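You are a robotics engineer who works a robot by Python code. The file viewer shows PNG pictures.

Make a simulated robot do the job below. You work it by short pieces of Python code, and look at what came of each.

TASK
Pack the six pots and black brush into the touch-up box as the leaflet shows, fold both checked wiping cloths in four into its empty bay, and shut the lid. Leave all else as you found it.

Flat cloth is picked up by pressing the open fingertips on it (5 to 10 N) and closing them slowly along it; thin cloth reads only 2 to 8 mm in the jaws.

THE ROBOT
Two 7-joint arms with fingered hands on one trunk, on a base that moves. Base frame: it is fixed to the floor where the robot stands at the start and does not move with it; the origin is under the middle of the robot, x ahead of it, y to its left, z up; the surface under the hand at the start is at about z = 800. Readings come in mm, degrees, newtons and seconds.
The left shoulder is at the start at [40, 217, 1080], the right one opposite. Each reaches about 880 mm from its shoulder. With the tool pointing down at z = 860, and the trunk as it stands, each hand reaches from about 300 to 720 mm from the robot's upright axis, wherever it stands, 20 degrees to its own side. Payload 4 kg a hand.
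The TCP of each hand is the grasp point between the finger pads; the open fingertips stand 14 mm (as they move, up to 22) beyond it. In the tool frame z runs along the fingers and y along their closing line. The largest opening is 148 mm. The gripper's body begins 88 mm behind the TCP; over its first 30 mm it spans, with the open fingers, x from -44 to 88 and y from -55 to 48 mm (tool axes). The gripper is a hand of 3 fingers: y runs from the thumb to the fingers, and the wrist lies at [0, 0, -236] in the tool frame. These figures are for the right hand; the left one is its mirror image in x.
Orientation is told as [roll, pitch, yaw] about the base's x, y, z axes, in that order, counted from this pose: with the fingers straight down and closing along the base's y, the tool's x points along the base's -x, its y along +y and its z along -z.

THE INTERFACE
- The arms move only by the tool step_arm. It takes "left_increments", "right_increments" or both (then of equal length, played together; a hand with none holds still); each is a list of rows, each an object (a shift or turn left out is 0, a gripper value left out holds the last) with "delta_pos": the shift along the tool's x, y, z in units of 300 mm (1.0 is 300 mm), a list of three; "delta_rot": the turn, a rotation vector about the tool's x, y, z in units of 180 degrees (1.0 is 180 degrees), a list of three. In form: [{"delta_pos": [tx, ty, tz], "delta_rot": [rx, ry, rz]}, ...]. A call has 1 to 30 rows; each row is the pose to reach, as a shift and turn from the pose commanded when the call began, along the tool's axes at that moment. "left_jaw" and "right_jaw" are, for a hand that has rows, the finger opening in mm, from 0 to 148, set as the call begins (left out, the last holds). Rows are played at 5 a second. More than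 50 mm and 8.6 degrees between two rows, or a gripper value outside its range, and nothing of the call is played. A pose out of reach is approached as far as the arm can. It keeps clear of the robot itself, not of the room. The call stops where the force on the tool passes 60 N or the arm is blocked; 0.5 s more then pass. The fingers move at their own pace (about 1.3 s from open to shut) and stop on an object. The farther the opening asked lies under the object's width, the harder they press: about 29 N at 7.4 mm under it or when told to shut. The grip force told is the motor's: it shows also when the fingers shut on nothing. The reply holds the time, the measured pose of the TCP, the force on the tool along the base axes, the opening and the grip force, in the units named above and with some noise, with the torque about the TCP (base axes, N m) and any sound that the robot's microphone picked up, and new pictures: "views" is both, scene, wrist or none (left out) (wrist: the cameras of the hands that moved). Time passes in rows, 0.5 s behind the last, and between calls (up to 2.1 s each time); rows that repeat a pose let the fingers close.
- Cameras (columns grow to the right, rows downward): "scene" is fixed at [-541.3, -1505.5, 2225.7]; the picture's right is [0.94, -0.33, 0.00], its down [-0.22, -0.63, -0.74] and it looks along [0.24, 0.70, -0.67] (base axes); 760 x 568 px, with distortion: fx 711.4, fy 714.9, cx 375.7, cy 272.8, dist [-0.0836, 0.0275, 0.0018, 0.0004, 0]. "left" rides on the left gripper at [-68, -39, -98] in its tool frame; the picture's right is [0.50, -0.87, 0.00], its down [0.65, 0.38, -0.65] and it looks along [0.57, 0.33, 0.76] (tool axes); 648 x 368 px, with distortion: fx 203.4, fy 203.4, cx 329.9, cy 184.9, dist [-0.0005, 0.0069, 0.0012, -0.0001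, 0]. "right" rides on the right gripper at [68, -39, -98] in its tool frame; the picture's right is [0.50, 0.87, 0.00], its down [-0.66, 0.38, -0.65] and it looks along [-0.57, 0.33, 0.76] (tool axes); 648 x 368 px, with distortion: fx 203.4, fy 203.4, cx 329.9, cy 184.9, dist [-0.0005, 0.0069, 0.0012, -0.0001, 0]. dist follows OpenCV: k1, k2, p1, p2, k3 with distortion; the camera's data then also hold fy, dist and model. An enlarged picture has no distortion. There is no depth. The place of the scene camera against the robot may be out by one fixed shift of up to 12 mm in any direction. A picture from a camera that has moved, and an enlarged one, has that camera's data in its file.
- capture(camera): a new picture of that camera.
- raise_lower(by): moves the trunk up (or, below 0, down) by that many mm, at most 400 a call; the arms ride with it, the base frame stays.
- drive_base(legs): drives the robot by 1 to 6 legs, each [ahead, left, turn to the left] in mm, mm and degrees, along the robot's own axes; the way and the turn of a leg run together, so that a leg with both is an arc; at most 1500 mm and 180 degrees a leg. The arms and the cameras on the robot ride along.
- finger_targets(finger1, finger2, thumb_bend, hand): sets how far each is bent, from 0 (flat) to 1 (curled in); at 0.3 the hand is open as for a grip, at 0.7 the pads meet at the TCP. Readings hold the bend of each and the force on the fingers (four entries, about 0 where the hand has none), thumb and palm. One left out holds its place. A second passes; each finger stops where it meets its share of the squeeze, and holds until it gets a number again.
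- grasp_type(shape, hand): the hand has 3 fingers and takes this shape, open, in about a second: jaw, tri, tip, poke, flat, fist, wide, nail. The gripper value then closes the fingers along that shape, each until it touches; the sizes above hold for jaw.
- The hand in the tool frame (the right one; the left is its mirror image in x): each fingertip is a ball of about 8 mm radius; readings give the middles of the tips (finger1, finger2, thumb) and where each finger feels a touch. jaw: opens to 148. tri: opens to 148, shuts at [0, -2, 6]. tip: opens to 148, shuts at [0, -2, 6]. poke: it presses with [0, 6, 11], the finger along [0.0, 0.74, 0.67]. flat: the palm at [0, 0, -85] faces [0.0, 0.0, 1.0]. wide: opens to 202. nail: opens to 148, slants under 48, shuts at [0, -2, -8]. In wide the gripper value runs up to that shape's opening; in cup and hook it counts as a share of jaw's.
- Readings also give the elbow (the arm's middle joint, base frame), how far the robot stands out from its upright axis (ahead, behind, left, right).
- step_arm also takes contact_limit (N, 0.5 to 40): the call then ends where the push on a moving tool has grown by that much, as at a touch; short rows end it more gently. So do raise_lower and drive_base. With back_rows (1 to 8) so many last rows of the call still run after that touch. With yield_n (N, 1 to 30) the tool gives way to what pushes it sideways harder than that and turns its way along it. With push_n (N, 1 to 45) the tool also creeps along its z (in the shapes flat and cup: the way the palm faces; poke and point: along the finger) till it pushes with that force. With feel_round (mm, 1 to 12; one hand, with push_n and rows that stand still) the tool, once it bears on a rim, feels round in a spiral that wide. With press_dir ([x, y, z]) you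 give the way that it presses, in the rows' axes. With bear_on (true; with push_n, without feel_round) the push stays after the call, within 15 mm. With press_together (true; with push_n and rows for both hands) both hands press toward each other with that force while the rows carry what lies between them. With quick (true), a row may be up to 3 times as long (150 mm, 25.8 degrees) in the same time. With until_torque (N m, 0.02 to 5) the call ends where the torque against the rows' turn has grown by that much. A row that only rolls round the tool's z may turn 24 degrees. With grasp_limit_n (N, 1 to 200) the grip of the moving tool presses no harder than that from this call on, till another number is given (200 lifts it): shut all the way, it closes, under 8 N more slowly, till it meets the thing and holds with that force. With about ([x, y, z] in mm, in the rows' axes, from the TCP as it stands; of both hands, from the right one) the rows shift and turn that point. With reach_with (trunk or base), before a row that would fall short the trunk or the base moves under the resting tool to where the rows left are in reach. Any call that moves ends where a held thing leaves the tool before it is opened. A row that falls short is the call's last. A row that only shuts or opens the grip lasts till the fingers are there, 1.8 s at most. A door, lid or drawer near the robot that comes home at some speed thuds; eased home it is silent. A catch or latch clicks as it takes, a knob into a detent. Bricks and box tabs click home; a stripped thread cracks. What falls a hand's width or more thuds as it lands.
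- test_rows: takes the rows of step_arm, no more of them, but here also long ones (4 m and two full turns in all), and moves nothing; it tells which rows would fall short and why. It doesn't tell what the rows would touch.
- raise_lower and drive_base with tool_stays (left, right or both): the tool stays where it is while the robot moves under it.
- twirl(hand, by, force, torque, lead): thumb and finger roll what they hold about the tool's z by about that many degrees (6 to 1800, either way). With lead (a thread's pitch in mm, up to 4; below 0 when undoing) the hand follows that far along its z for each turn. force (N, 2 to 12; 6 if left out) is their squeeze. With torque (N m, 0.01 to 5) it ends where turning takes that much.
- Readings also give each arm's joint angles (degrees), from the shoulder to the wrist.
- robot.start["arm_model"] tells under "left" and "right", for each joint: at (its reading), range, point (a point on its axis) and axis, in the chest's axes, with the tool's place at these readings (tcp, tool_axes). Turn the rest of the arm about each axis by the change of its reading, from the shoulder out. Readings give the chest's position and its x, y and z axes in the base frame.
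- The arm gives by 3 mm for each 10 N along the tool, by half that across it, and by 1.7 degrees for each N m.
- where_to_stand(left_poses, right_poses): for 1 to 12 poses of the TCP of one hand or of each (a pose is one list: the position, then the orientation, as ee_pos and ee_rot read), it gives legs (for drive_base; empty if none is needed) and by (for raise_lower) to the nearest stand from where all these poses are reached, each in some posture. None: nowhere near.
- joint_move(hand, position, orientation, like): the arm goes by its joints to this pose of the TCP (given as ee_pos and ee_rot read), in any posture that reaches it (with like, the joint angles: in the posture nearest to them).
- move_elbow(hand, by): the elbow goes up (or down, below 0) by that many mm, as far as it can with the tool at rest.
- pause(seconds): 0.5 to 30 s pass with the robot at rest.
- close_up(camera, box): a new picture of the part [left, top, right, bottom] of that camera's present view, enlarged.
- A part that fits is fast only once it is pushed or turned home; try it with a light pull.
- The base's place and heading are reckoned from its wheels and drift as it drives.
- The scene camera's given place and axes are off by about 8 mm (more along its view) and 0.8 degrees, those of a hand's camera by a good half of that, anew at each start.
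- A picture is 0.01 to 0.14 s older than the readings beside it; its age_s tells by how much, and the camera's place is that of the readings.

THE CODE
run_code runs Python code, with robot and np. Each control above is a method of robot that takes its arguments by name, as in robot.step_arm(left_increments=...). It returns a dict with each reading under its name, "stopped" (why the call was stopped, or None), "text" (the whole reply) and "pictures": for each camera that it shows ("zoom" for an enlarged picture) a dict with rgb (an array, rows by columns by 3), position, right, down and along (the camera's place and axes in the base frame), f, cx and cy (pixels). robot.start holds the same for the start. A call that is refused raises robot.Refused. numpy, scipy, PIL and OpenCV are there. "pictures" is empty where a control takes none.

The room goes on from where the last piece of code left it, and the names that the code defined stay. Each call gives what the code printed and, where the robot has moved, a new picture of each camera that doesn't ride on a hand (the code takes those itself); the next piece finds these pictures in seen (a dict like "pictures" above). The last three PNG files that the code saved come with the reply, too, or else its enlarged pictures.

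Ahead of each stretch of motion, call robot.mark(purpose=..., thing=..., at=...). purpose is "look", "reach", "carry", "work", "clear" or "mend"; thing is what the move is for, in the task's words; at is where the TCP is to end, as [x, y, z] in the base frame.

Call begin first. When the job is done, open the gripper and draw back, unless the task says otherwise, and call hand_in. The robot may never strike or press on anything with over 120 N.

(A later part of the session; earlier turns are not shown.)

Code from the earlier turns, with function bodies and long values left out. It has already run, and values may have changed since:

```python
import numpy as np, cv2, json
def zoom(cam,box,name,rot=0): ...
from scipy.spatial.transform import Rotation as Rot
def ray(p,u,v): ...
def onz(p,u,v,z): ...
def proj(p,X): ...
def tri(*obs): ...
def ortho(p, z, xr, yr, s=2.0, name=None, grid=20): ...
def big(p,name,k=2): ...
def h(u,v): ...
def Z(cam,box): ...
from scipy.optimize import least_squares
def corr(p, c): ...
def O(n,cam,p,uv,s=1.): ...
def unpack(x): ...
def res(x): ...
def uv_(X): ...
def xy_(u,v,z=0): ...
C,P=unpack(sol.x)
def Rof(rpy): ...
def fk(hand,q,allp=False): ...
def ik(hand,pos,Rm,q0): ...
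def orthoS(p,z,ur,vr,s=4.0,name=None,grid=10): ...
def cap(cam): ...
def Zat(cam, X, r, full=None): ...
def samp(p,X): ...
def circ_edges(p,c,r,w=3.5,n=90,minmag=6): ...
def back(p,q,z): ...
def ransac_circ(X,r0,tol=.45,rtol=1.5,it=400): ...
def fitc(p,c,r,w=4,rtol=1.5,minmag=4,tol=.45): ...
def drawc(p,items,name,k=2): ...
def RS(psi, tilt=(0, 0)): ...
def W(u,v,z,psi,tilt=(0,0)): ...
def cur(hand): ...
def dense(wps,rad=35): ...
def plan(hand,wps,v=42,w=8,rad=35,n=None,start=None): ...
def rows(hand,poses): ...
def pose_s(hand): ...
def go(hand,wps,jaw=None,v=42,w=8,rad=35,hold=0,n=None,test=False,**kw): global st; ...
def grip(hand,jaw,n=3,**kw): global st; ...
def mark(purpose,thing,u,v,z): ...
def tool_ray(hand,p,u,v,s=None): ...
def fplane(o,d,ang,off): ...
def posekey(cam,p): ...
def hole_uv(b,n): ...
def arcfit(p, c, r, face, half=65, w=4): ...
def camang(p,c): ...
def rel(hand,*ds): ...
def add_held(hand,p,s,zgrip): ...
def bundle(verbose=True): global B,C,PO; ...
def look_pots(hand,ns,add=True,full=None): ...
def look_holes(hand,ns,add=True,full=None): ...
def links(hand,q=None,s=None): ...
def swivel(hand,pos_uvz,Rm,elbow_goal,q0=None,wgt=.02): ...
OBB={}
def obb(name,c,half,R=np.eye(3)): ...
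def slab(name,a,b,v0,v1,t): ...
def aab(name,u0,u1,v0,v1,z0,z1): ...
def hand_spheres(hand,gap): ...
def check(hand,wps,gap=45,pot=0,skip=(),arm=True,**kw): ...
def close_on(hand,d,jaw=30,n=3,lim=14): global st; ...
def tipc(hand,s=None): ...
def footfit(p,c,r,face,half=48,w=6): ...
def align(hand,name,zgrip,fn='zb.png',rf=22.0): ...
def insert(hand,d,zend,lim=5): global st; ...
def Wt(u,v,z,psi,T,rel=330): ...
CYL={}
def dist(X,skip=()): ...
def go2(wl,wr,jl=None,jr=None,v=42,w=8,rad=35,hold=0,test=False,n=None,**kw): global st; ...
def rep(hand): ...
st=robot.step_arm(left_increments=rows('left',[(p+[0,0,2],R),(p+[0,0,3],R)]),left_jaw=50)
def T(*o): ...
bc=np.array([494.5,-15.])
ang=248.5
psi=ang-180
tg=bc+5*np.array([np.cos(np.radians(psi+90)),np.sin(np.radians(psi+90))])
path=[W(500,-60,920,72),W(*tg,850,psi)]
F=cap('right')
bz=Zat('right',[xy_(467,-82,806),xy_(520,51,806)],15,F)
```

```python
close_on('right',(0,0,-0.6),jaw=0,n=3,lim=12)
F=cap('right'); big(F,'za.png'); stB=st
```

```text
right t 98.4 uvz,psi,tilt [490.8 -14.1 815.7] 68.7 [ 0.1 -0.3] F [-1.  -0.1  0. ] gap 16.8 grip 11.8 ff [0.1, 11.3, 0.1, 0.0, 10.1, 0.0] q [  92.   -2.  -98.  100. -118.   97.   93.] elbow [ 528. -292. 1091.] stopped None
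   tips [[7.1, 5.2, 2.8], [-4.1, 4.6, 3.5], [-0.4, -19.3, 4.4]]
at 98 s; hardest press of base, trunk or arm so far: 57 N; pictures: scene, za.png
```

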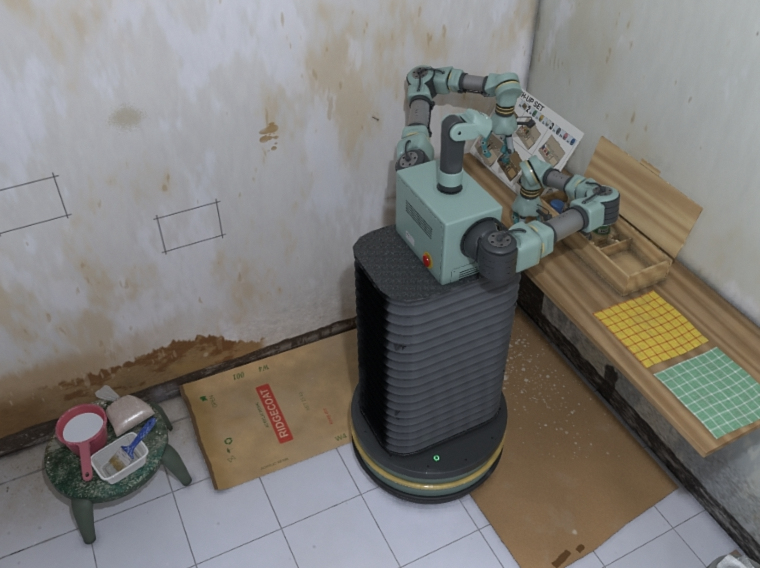

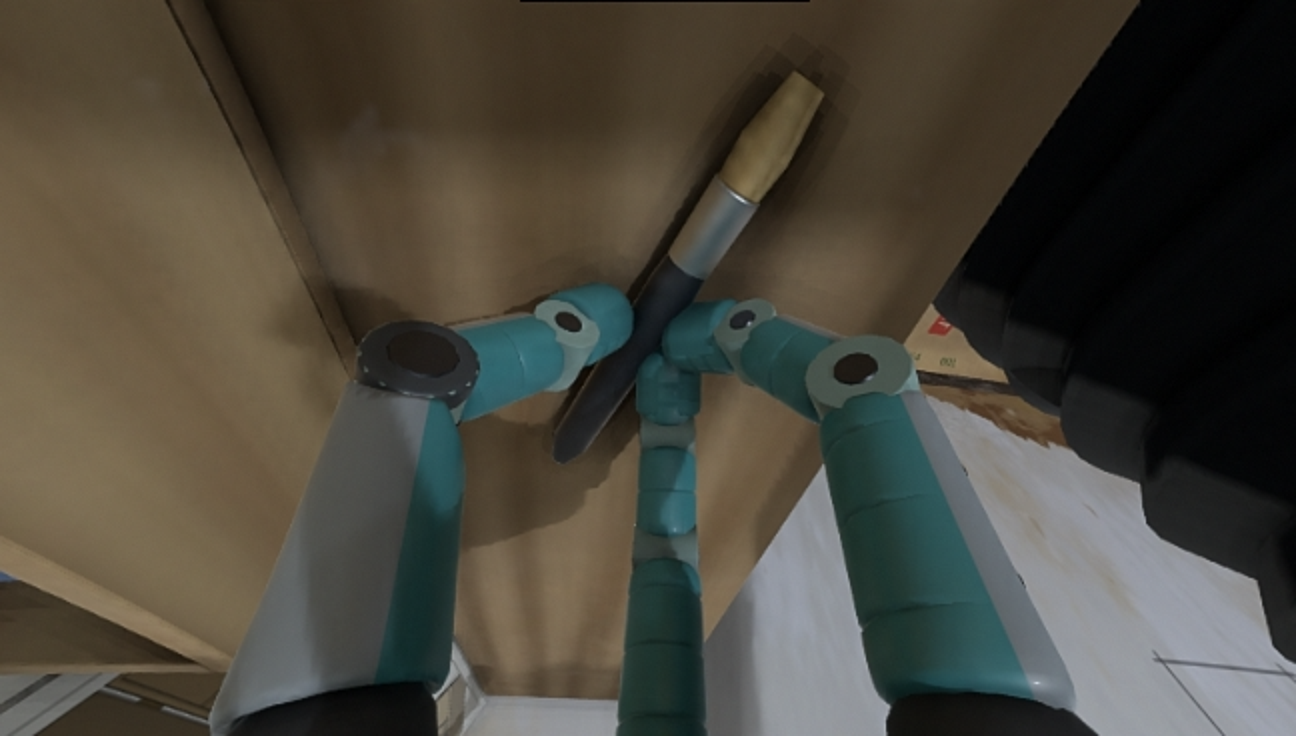

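```python
mark('carry','black brush',679.5,-200,848)
go('right',rel('right',(0,0,30)),v=10)
print(st['right_fingertips'])
F=cap('right'); big(F,'za.png')
s_=zoom('scene',[500,200,560,245],'zb.png')
```

```text
right t 99.9 uvz,psi,tilt [490.5 -13.7 847.2] 68.7 [ 0.  -0.2] F [-0.5  0.3  0.4] gap 16.4 grip 12.3 ff [0.0, 0.0, 0.0, 0.1, 9.8, 0.0] q [  96.   -2.  -96.  100. -115.   99.   92.] elbow [ 527. -294. 1112.] stopped None
[[8.2, 4.5, 3.4], [-4.1, 4.6, 3.5], [-0.4, -19.3, 4.4]]
at 100 s; hardest press of base, trunk or arm so far: 57 N; pictures: scene, za.png, zb.png
```

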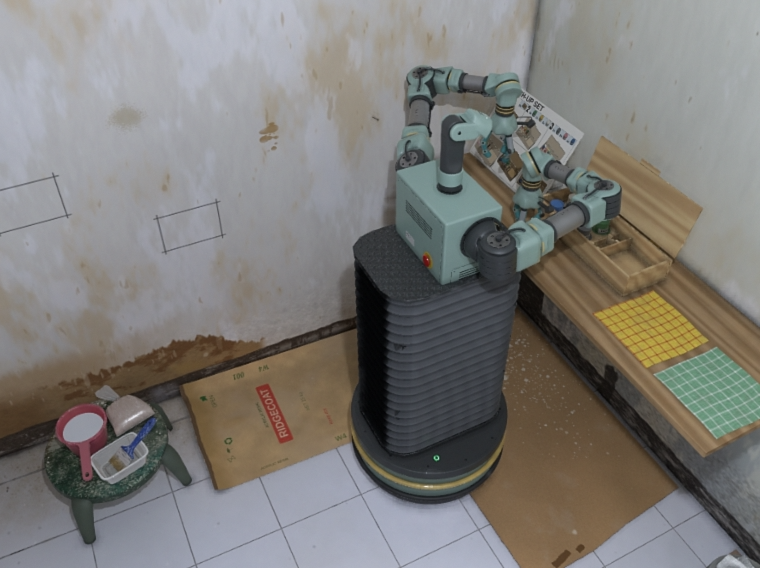

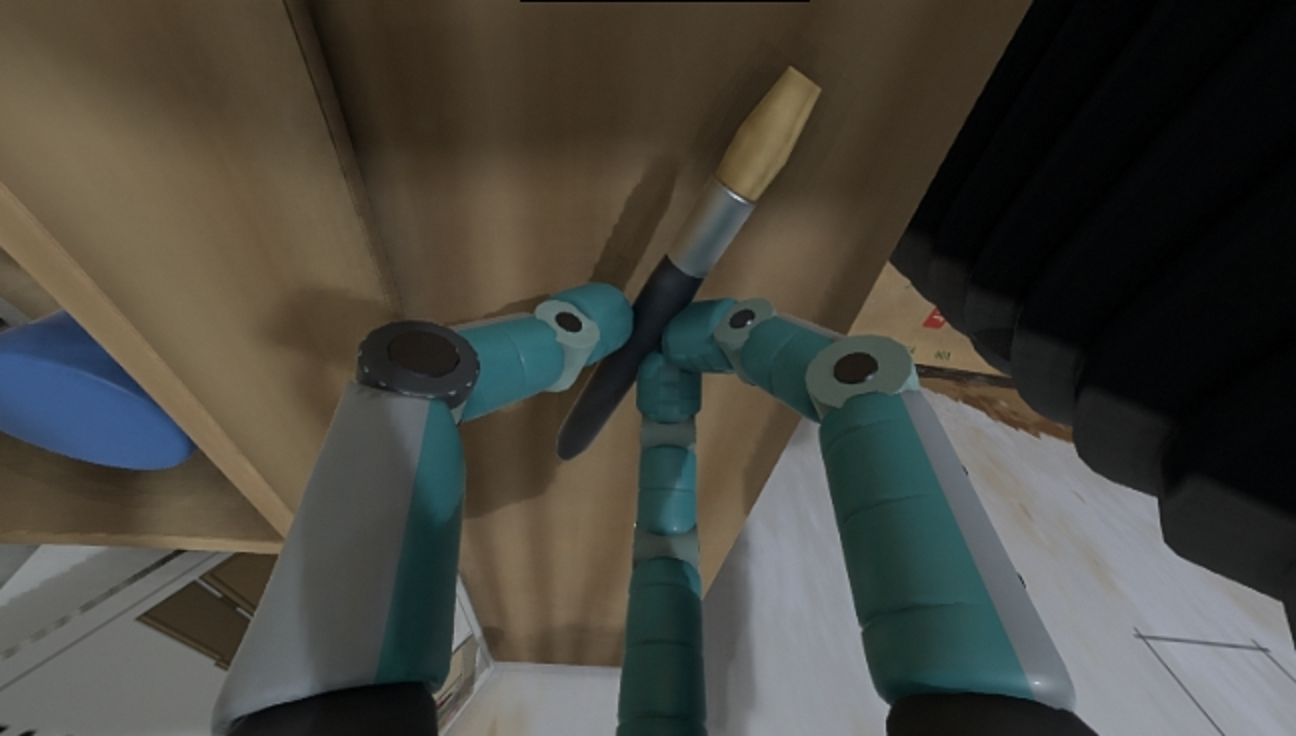

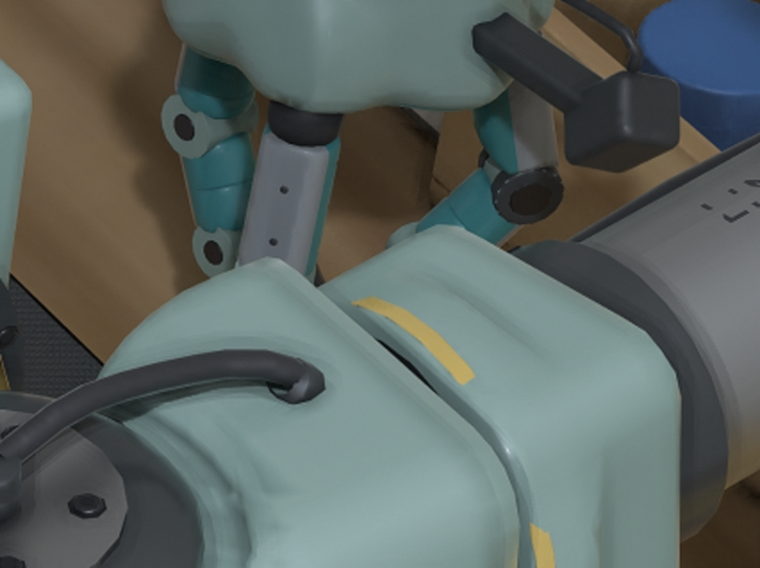

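```python
def brush_in_hand(F,tip,end,s=None):
    o,d1=tool_ray('right',F,*h(*tip),s=s); o,d2=tool_ray('right',F,*h(*end),s=s); g=np.array([0,-7.3,8.6])
    def f(t):
        A=o+d1*t[0]; Bq=o+d2*t[1]; e=(A-Bq)/np.linalg.norm(A-Bq); r=(g-Bq)-e*((g-Bq)@e)
        return np.r_[(np.linalg.norm(A-Bq)-140.6)/1.,r/1.]
    s_=least_squares(f,[110,180]); return o+d1*s_.x[0],o+d2*s_.x[1],s_.fun
bz=Z('right',[255,20,435,245]); big(bz,'za.png')
A_,B_,r_=brush_in_hand(F,(805,79),(567,452)); print(A_,B_,r_,(A_+B_)/2)
def brush_pose(A_,B_,centre,roll):
    # tool pose that lays the brush along +u with its middle at centre, wrist leaning toward +v by roll
    e=(A_-B_)/np.linalg.norm(A_-B_); R=RS(180,(0,roll)); tgt=xy_(1,0,0); cur_=R@e
    ax=np.cross(cur_,tgt); R=Rot.from_rotvec(ax/np.linalg.norm(ax)*np.arcsin(np.linalg.norm(ax))).as_matrix()@R
    return xy_(*centre)-R@((A_+B_)/2),R
def clear_at(hand,pose,gap,obs_):
    worst={}
    for x,r,n in hand_spheres(hand,gap):
        X=uv_(pose[0]+pose[1]@x)
        for o in obs_:
            d=dist(X,[k for k in list(OBB)+list(CYL) if k!=o])[0]-r; worst[o]=float(round(min(worst.get(o,99),d),1))
    return worst
for roll in (0,10,15,20):
    ps=brush_pose(A_,B_,(679.5,-194.6,840),roll); print(roll,uv_(ps[0]),[clear_at('right',ps,g,['divider','green','grey','plate','lid']) for g in (6,24)])
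```

```text
[ 73.13 -11.73   3.18] [-66.91  -5.84  14.3 ] [ 0.    0.03  1.35 -0.39] [ 3.11 -8.79  8.74]
0 [ 676.72 -203.26  848.97] [{'divider': -2.7, 'green': 26.8, 'grey': 28.4, 'plate': 20.4, 'lid': 6.2}, {'divider': -5.9, 'green': 22.8, 'grey': 24.5, 'plate': 13.4, 'lid': 6.2}]
10 [ 676.72 -201.57  850.34] [{'divider': 0.6, 'green': 19.9, 'grey': 21.8, 'plate': 19.2, 'lid': 4.3}, {'divider': -3.6, 'green': 15.6, 'grey': 17.9, 'plate': 11.8, 'lid': 4.3}]
15 [ 676.72 -200.64  850.91] [{'divider': 1.9, 'green': 15.5, 'grey': 18.7, 'plate': 18.4, 'lid': 3.1}, {'divider': -1.8, 'green': 12.5, 'grey': 15.0, 'plate': 11.2, 'lid': 3.1}]
20 [ 676.72 -199.67  851.39] [{'divider': 3.4, 'green': 11.4, 'grey': 14.9, 'plate': 17.2, 'lid': 1.7}, {'divider': -0.7, 'green': 8.4, 'grey': 12.5, 'plate': 10.2, 'lid': 1.7}]
at 100 s; hardest press of base, trunk or arm so far: 57 N; pictures: za.png
```

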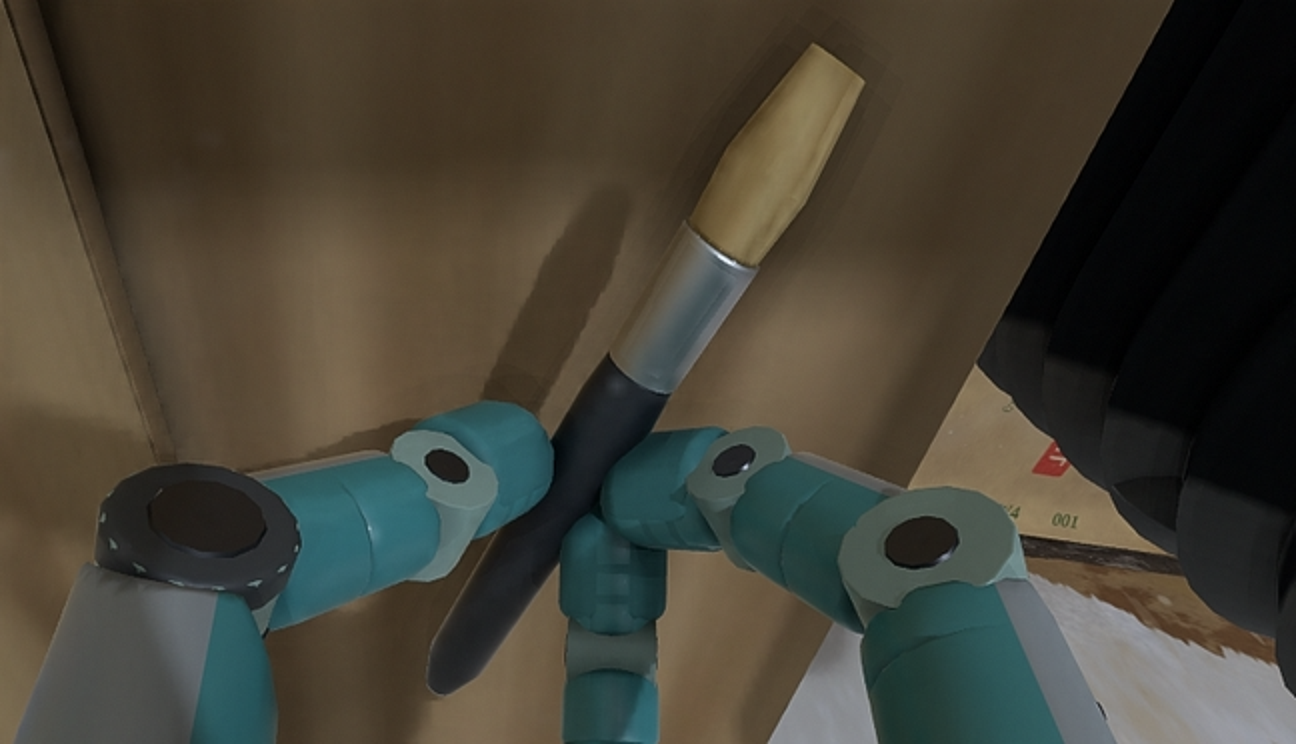

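```python
def lvl(F,q,zt=9.3):
    o,d=tool_ray('right',F,*h(*q)); return o+d*(zt-o[2])/d[2]
A_,B_=lvl(F,(805,79)),lvl(F,(567,452)); print(A_,B_,np.linalg.norm(A_-B_),(A_+B_)/2)
pe=brush_pose(A_,B_,(679.5,-194.6,840),15); print(uv_(pe[0]),[clear_at('right',pe,g,['divider','green','grey','plate','lid']) for g in (6,24)])
up=lambda ps,dz,du=0,dv=0:(ps[0]+xy_(du,dv,dz),ps[1])
path=[W(495,-30,925,80),W(590,-150,935,140,(0,7)),up(pe,72,-8),up(pe,16)]
ps=plan('right',path,rad=35,v=38)
print([ (round(dist(uv_(p+R@A_),('shelf',))[0]),round(dist(uv_(p+R@B_),('shelf',))[0])) for p,R in ps])
check('right',path,gap=8,skip=('shelf',),rad=35,v=38); go('right',path,test=True,rad=35,v=38)
```

```text
[73.57 -9.98  9.3 ] [-60.52  -7.4    9.3 ] 134.11067907101813 [ 6.52 -8.69  9.3 ]
[ 672.81 -200.46  851.2 ] [{'divider': 3.2, 'green': 21.3, 'grey': 13.8, 'plate': 18.5, 'lid': 17.0}, {'divider': -0.5, 'green': 18.4, 'grey': 9.5, 'plate': 11.2, 'lid': 17.0}]
[(116, 74), (109, 77), (98, 82), (84, 84), (68, 81), (55, 78), (49, 75), (50, 71), (57, 68), (69, 63), (82, 57), (82, 50), (75, 43), (60, 38), (47, 33), (24, 17), (14, 11), (12, 12)]
18 rows; [(('finger', 'divider'), (np.float64(10.6), array([ 673., -200.,  867.]))), (('cam', 'lid'), (np.float64(21.3), array([ 673., -200.,  867.]))), (('finger', 'grey'), (np.float64(23.8), array([ 673., -200.,  867.])))]
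 q min [  99.   -2. -103.   76. -124.   87.  -66.    0.] 
 q max [ 115.   13. -103.  103.  -93.  119.   95.    0.] 
 q end [  99.   11. -103.   76. -124.  116.  -64.    0.] elbow [ 523. -373. 1131.]
18 every row is in reach
right fingertips at the last pose, as now bent (base frame): [[701.0, -117.0, 864.0], [689.0, -119.0, 863.0], [690.0, -96.0, 856.0]]
at 100 s; hardest press of base, trunk or arm so far: 57 N; pictures: scene
```

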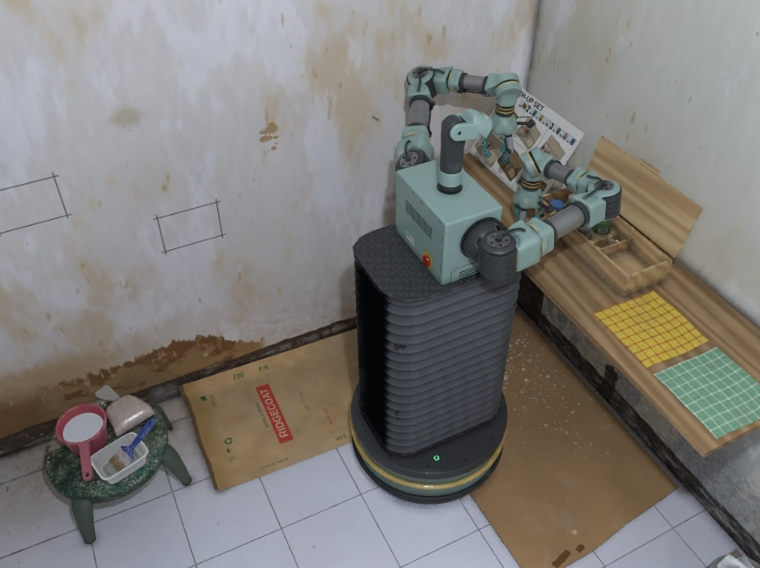

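```python
B_=np.array([-67,-7.3,9.3]); pe=brush_pose(A_,B_,(679.5,-194.6,840),15); print(uv_(pe[0]))
path=[W(495,-30,925,80),W(590,-150,935,140,(0,7)),up(pe,80,-2),up(pe,14)]
go('right',path,rad=30,v=36,hold=1)
F=cap('right'); big(F,'za.png')
bz=Zat('right',[xy_(605,-194,850),xy_(755,-194,850)],25,F); big(bz,'zb.png')
orthoS(corr(bz,C['right']),840,(590,770),(-240,-150),5,'zc.png',10)
```

```text
[ 676.05 -200.48  851.2 ]
right t 104.3 uvz,psi,tilt [ 675.5 -199.8  862.6] 178.9 [-0.3 14.9] F [-0.3 -0.5  0.5] gap 16.4 grip 12.4 ff [0.1, 0.1, 0.0, 0.0, 9.7, 0.1] q [ 106.    7. -119.   72. -104.  100.  -61.] elbow [ 517. -350. 1166.] stopped None
at 104 s; hardest press of base, trunk or arm so far: 57 N; pictures: scene, za.png, zb.png, zc.png
```

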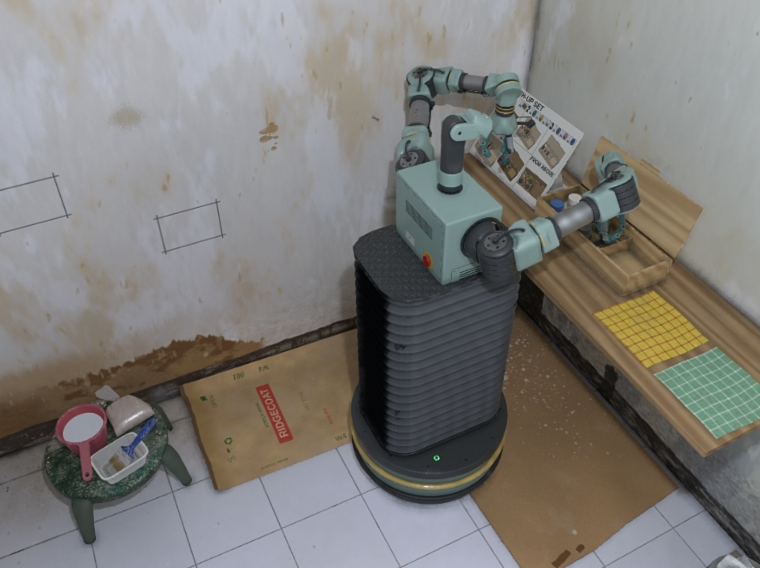

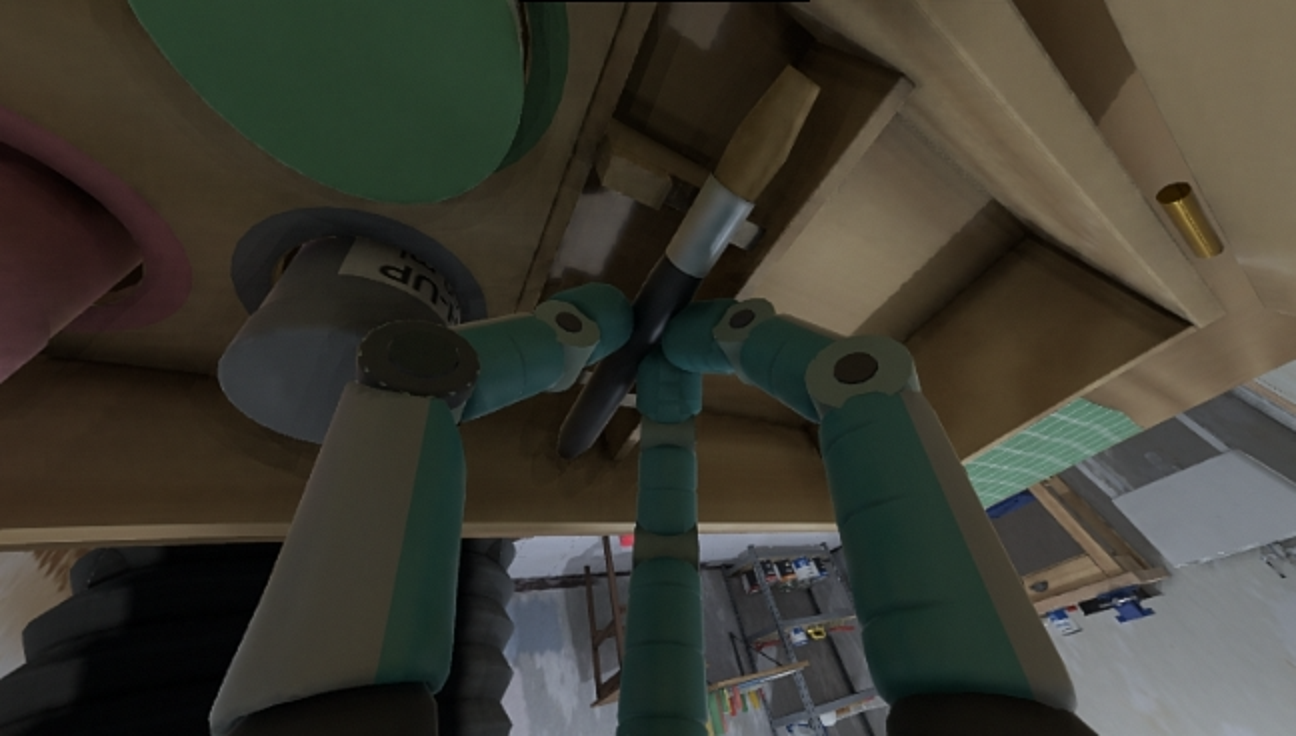

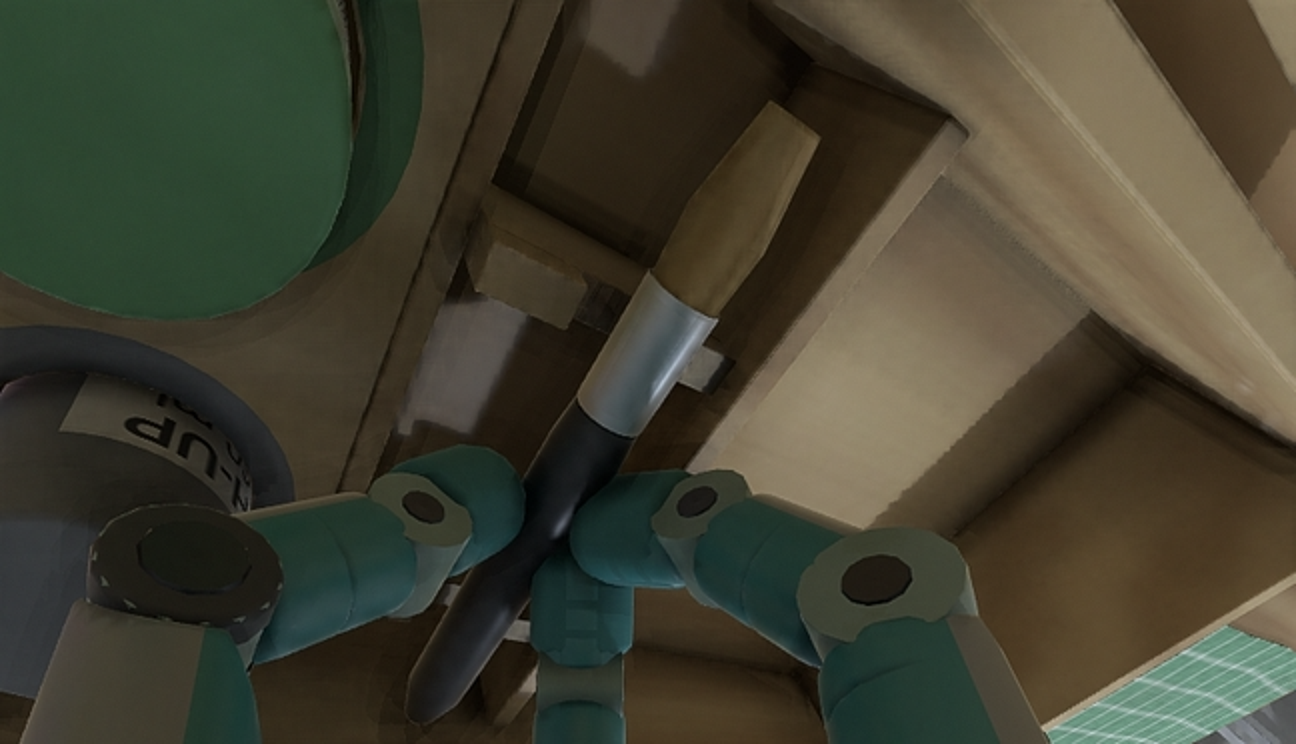

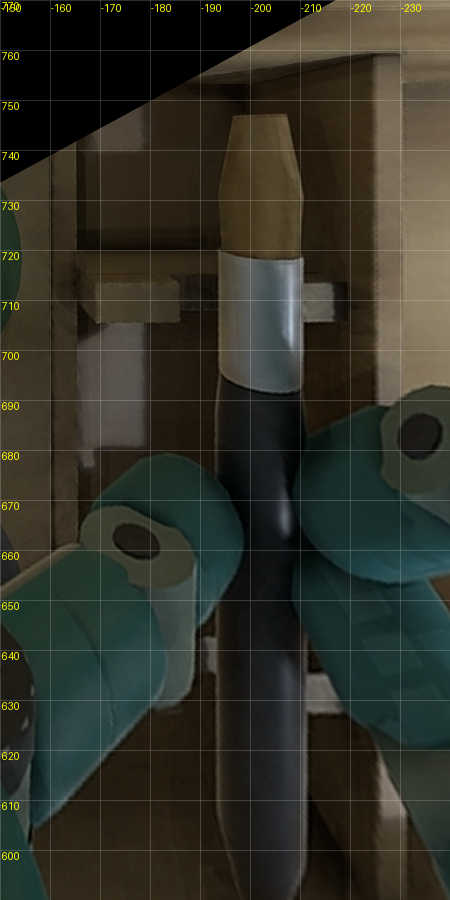

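```python
p,R=cur('right'); ps=[(p+xy_(.5,.5,z),R) for z in (-2,-5,-8,-10.5,-12.5,-14)]
st=robot.step_arm(right_increments=rows('right',ps),contact_limit=2.5); rep('right')
F=cap('right'); bz=Zat('right',[xy_(605,-194,850),xy_(755,-194,850)],25,F); big(bz,'zb.png')
orthoS(corr(bz,C['right']),840,(590,770),(-240,-150),5,'zc.png',10)
```

```text
right t 106.1 uvz,psi,tilt [ 675.  -200.9  852.4] 178.9 [-0.2 14.9] F [0.7 0.3 1.3] gap 15.9 grip 12.2 ff [0.1, 0.0, 0.1, 0.1, 10.5, 0.0] q [ 105.    7. -119.   72. -104.   99.  -60.] elbow [ 518. -348. 1157.] stopped stopped in row 6 (right hand): the force on the tool changed by as much as was asked; the commanded pose now lies on the row's line, as far along as the tool got
at 106 s; hardest press of base, trunk or arm so far: 57 N; pictures: scene, zb.png, zc.png
```

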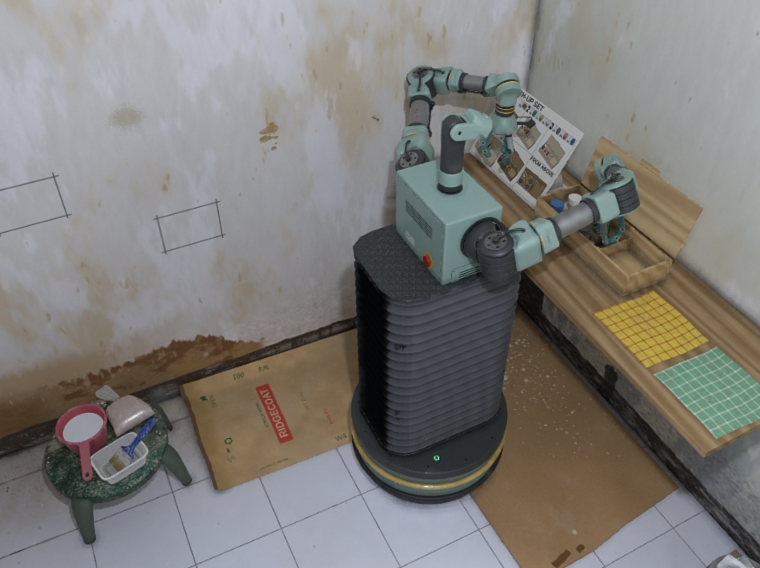

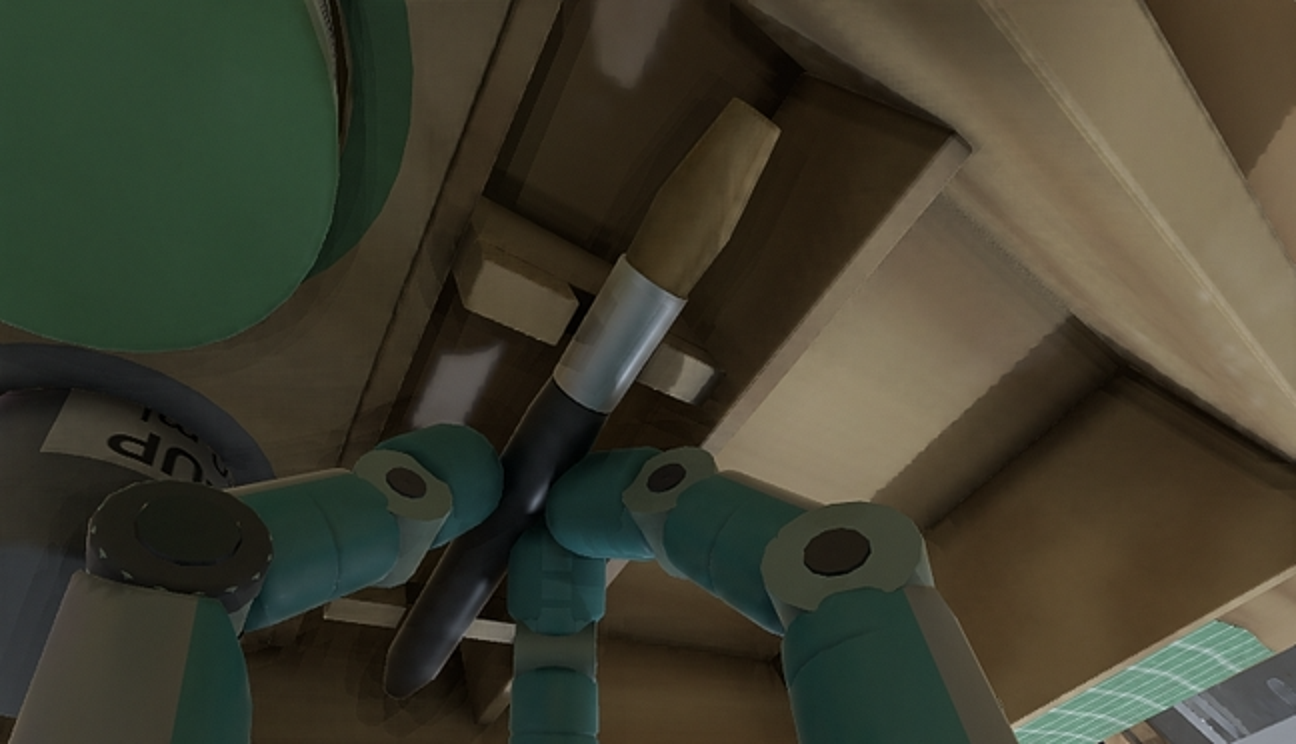

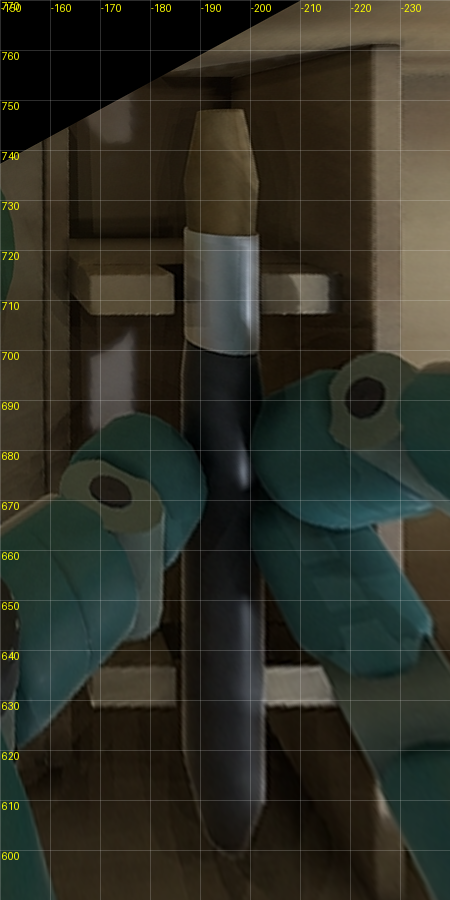

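```python
p,R=cur('right')
path=[(p+xy_(0,3,12),R),(p+xy_(-4,8,70),R),W(620,-215,985,120,(0,5)),W(620,-240,1010,30)]
check('right',path,gap=29,skip=('shelf',),rad=25)
mark('clear','black brush',620,-240,1010)
grip('right',29,n=1)
F=cap('right'); big(F,'za.png')
```

```text
23 rows; [(('finger', 'divider'), (np.float64(11.4), array([ 675., -198.,  868.]))), (('finger', 'grey'), (np.float64(18.2), array([ 675., -198.,  868.]))), (('cam', 'lid'), (np.float64(20.3), array([ 675., -198.,  868.]))), (('finger', 'plate'), (np.float64(22.7), array([ 675., -198.,  868.]))), (('finger', 'front'), (np.float64(28.6), array([ 675., -198.,  868.])))]
 q min [ 102.   10. -107.   75. -122.  109.  -66.    0.] 
 q max [ 118.   27. -103.   91. -100.  120.   86.    0.] 
 q end [ 118.   27. -103.   91. -100.  109.   86.    0.] elbow [ 463. -471. 1233.]
right t 107.7 uvz,psi,tilt [ 675.5 -199.7  852.7] 178.9 [-0.3 14.9] F [0.4 1.3 0.4] gap 30.2 grip 0.1 ff [1.2, 0.4, 0.1, 0.1, 0.1, 0.1] q [ 105.    6. -119.   72. -104.   99.  -60.] elbow [ 517. -349. 1156.] stopped None
   tips [[19.9, 10.7, 4.5], [-19.6, 10.8, 6.6], [0.0, -22.2, 5.8]]
at 108 s; hardest press of base, trunk or arm so far: 57 N; pictures: scene, za.png
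```

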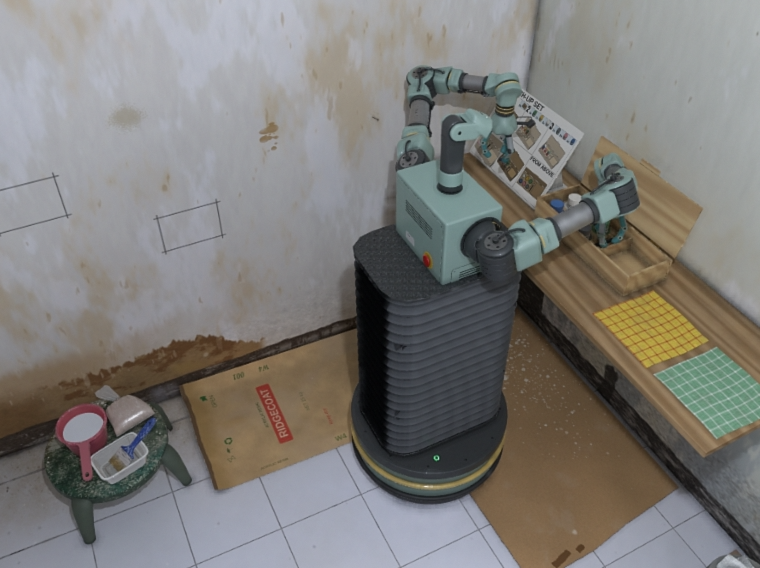

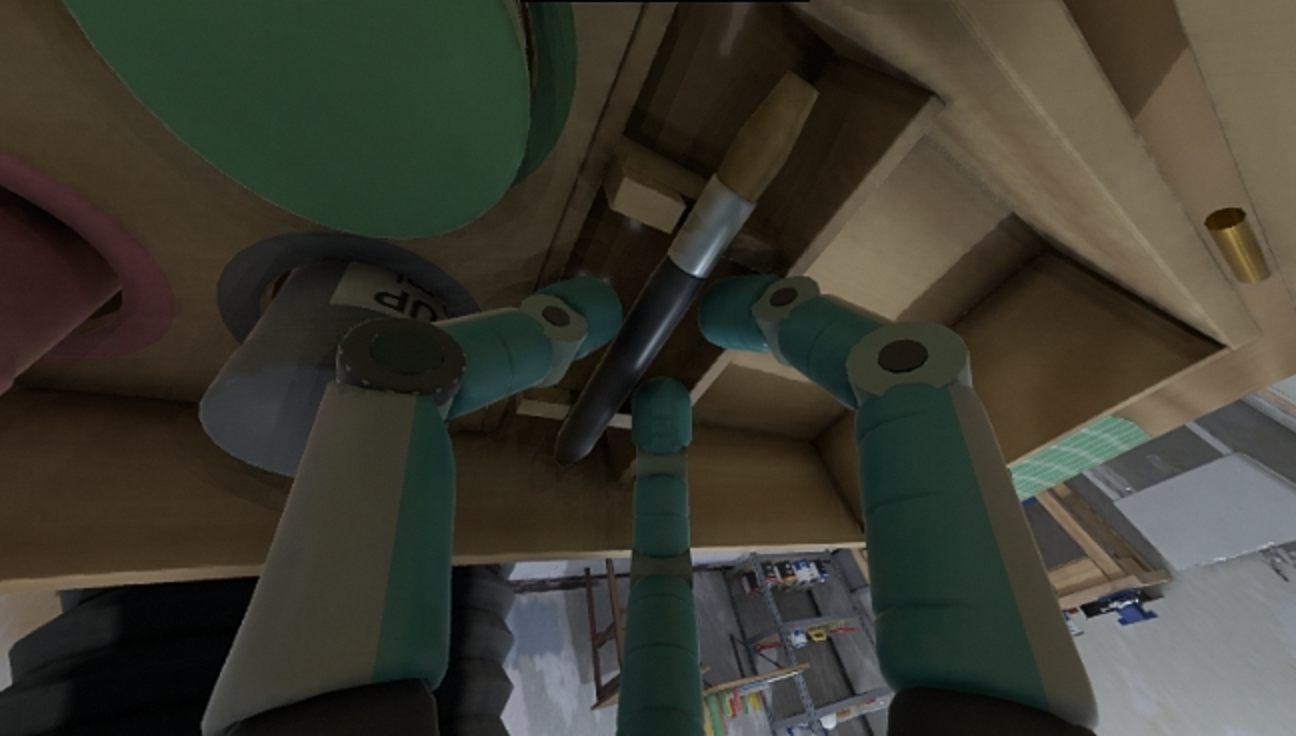

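```python
p,R=cur('right')
path=[(p+xy_(0,3,12),R),(p+xy_(-4,8,70),R),W(655,-235,975,180)]
mark('clear','black brush',655,-235,975)
go('right',path,rad=25)
F=cap('right'); big(F,'za.png')
sc=zoom('scene',[580,275,760,450],'zb.png')
orthoS(corr(sc,C['scene']),801,(400,740),(-930,-370),2.3,'zc.png',20)
```

```text
right t 110.0 uvz,psi,tilt [ 657.1 -236.5  974.5] 180.0 [ 0.2 -0.3] F [-0.6  0.2  0. ] gap 29.9 grip 0.1 ff [0.1, 0.0, 0.0, 0.0, 0.0, 0.1] q [ 116.   22. -111.   81.  -95.  102.  -68.] elbow [ 479. -443. 1220.] stopped None
at 110 s; hardest press of base, trunk or arm so far: 57 N; pictures: scene, za.png, zb.png, zc.png
```

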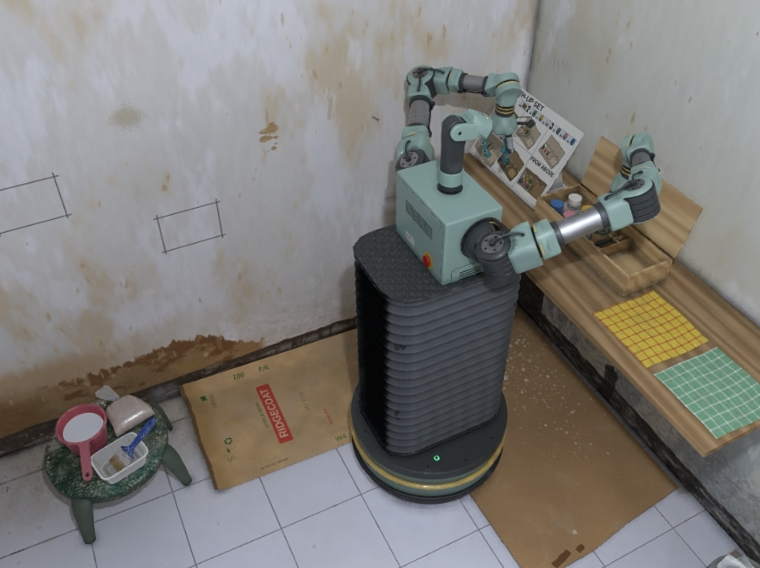

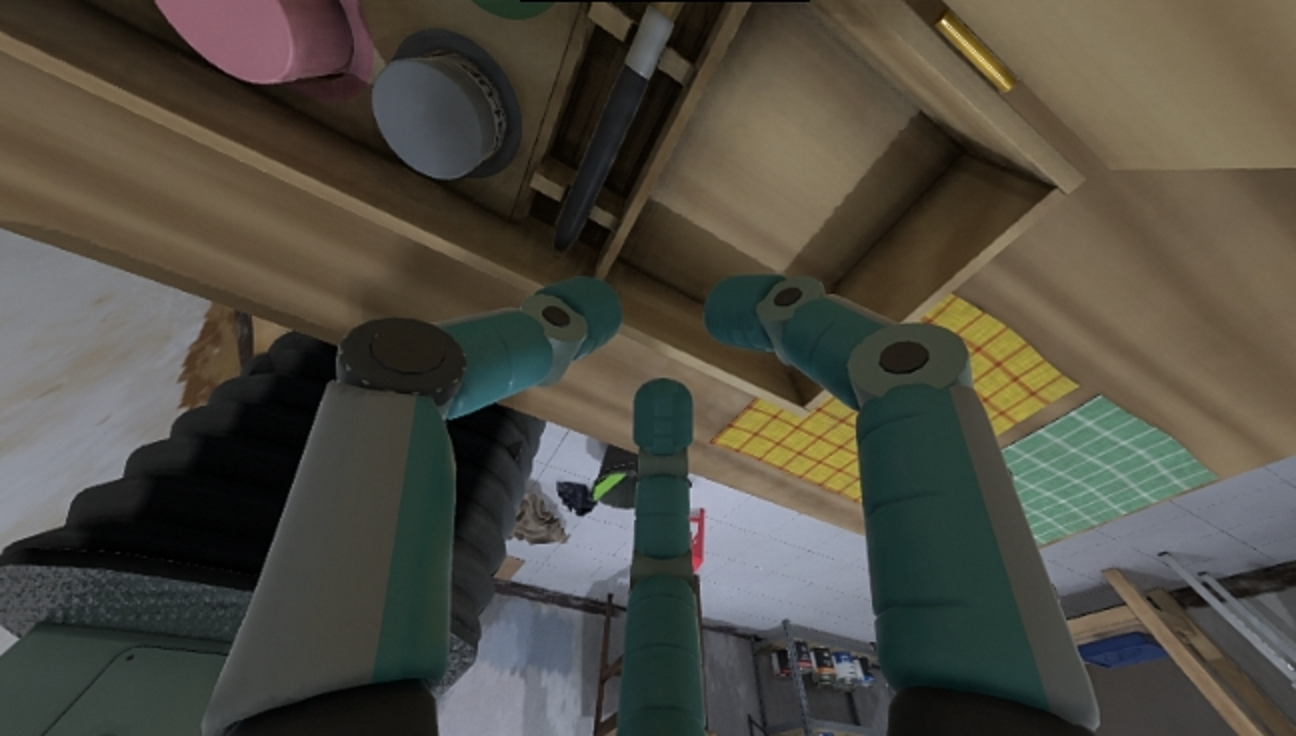

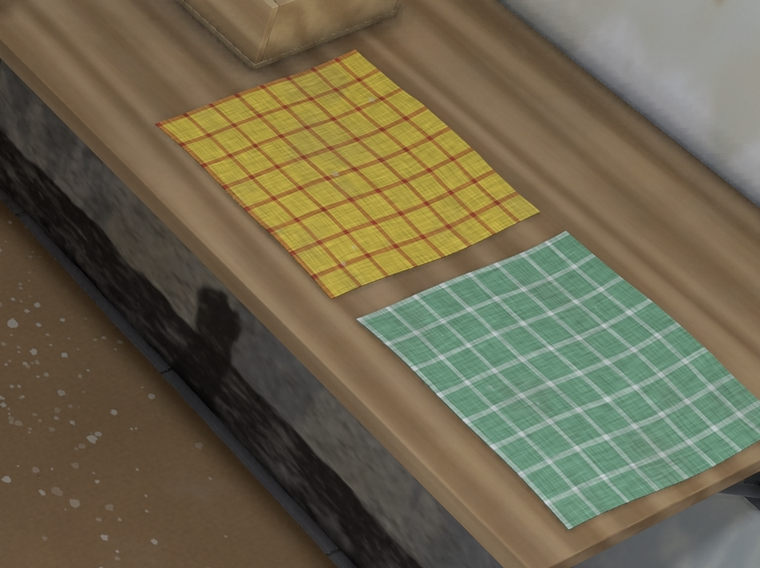

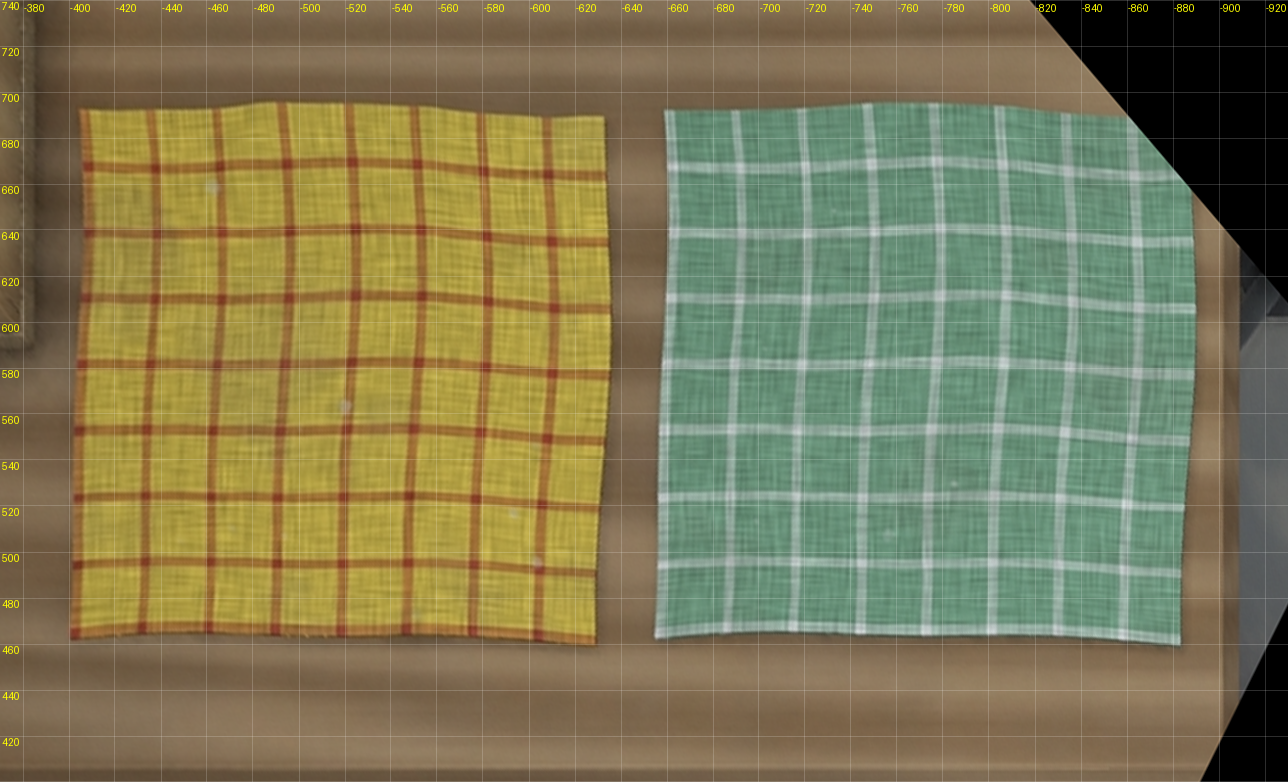

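```python
mark('reach','yellow checked cloth',657,-517,975)
st=robot.drive_base(legs=[[0,-281,0]]); rep('left'); rep('right'); print(st['robot x, y, heading'],uv_(st['robot x, y, heading']))
FR=cap('right'); FL=cap('left'); big(FR,'za.png')
orthoS(corr(FR,C['right']),802,(400,780),(-720,-340),2.6,'zb.png',20)
```

```text
left t 112.7 uvz,psi,tilt [516.6 -92.3 991.4] -0.1 [0.  0.4] F [-0.4  0.3  0. ] gap 50.8 grip 0.1 ff [0.1, 0.0, 0.1, 0.1, 0.1, 0.1] q [ 121.   60. -102.  116. -110.  119.  -75.] elbow [ 350.  118. 1179.] stopped None
right t 112.7 uvz,psi,tilt [ 660.2 -518.4  975.3] 179.7 [ 0.1 -0.3] F [ 0.3 -0.3 -0.1] gap 29.9 grip 0.1 ff [0.1, 0.1, 0.1, 0.0, 0.0, 0.0] q [ 116.   22. -111.   81.  -95.  102.  -68.] elbow [ 484. -730. 1217.] stopped None
[175.5, -378.6, 7.2] [ 125.28 -398.05    7.2 ]
at 113 s; hardest press of base, trunk or arm so far: 57 N; pictures: scene, za.png, zb.png
```

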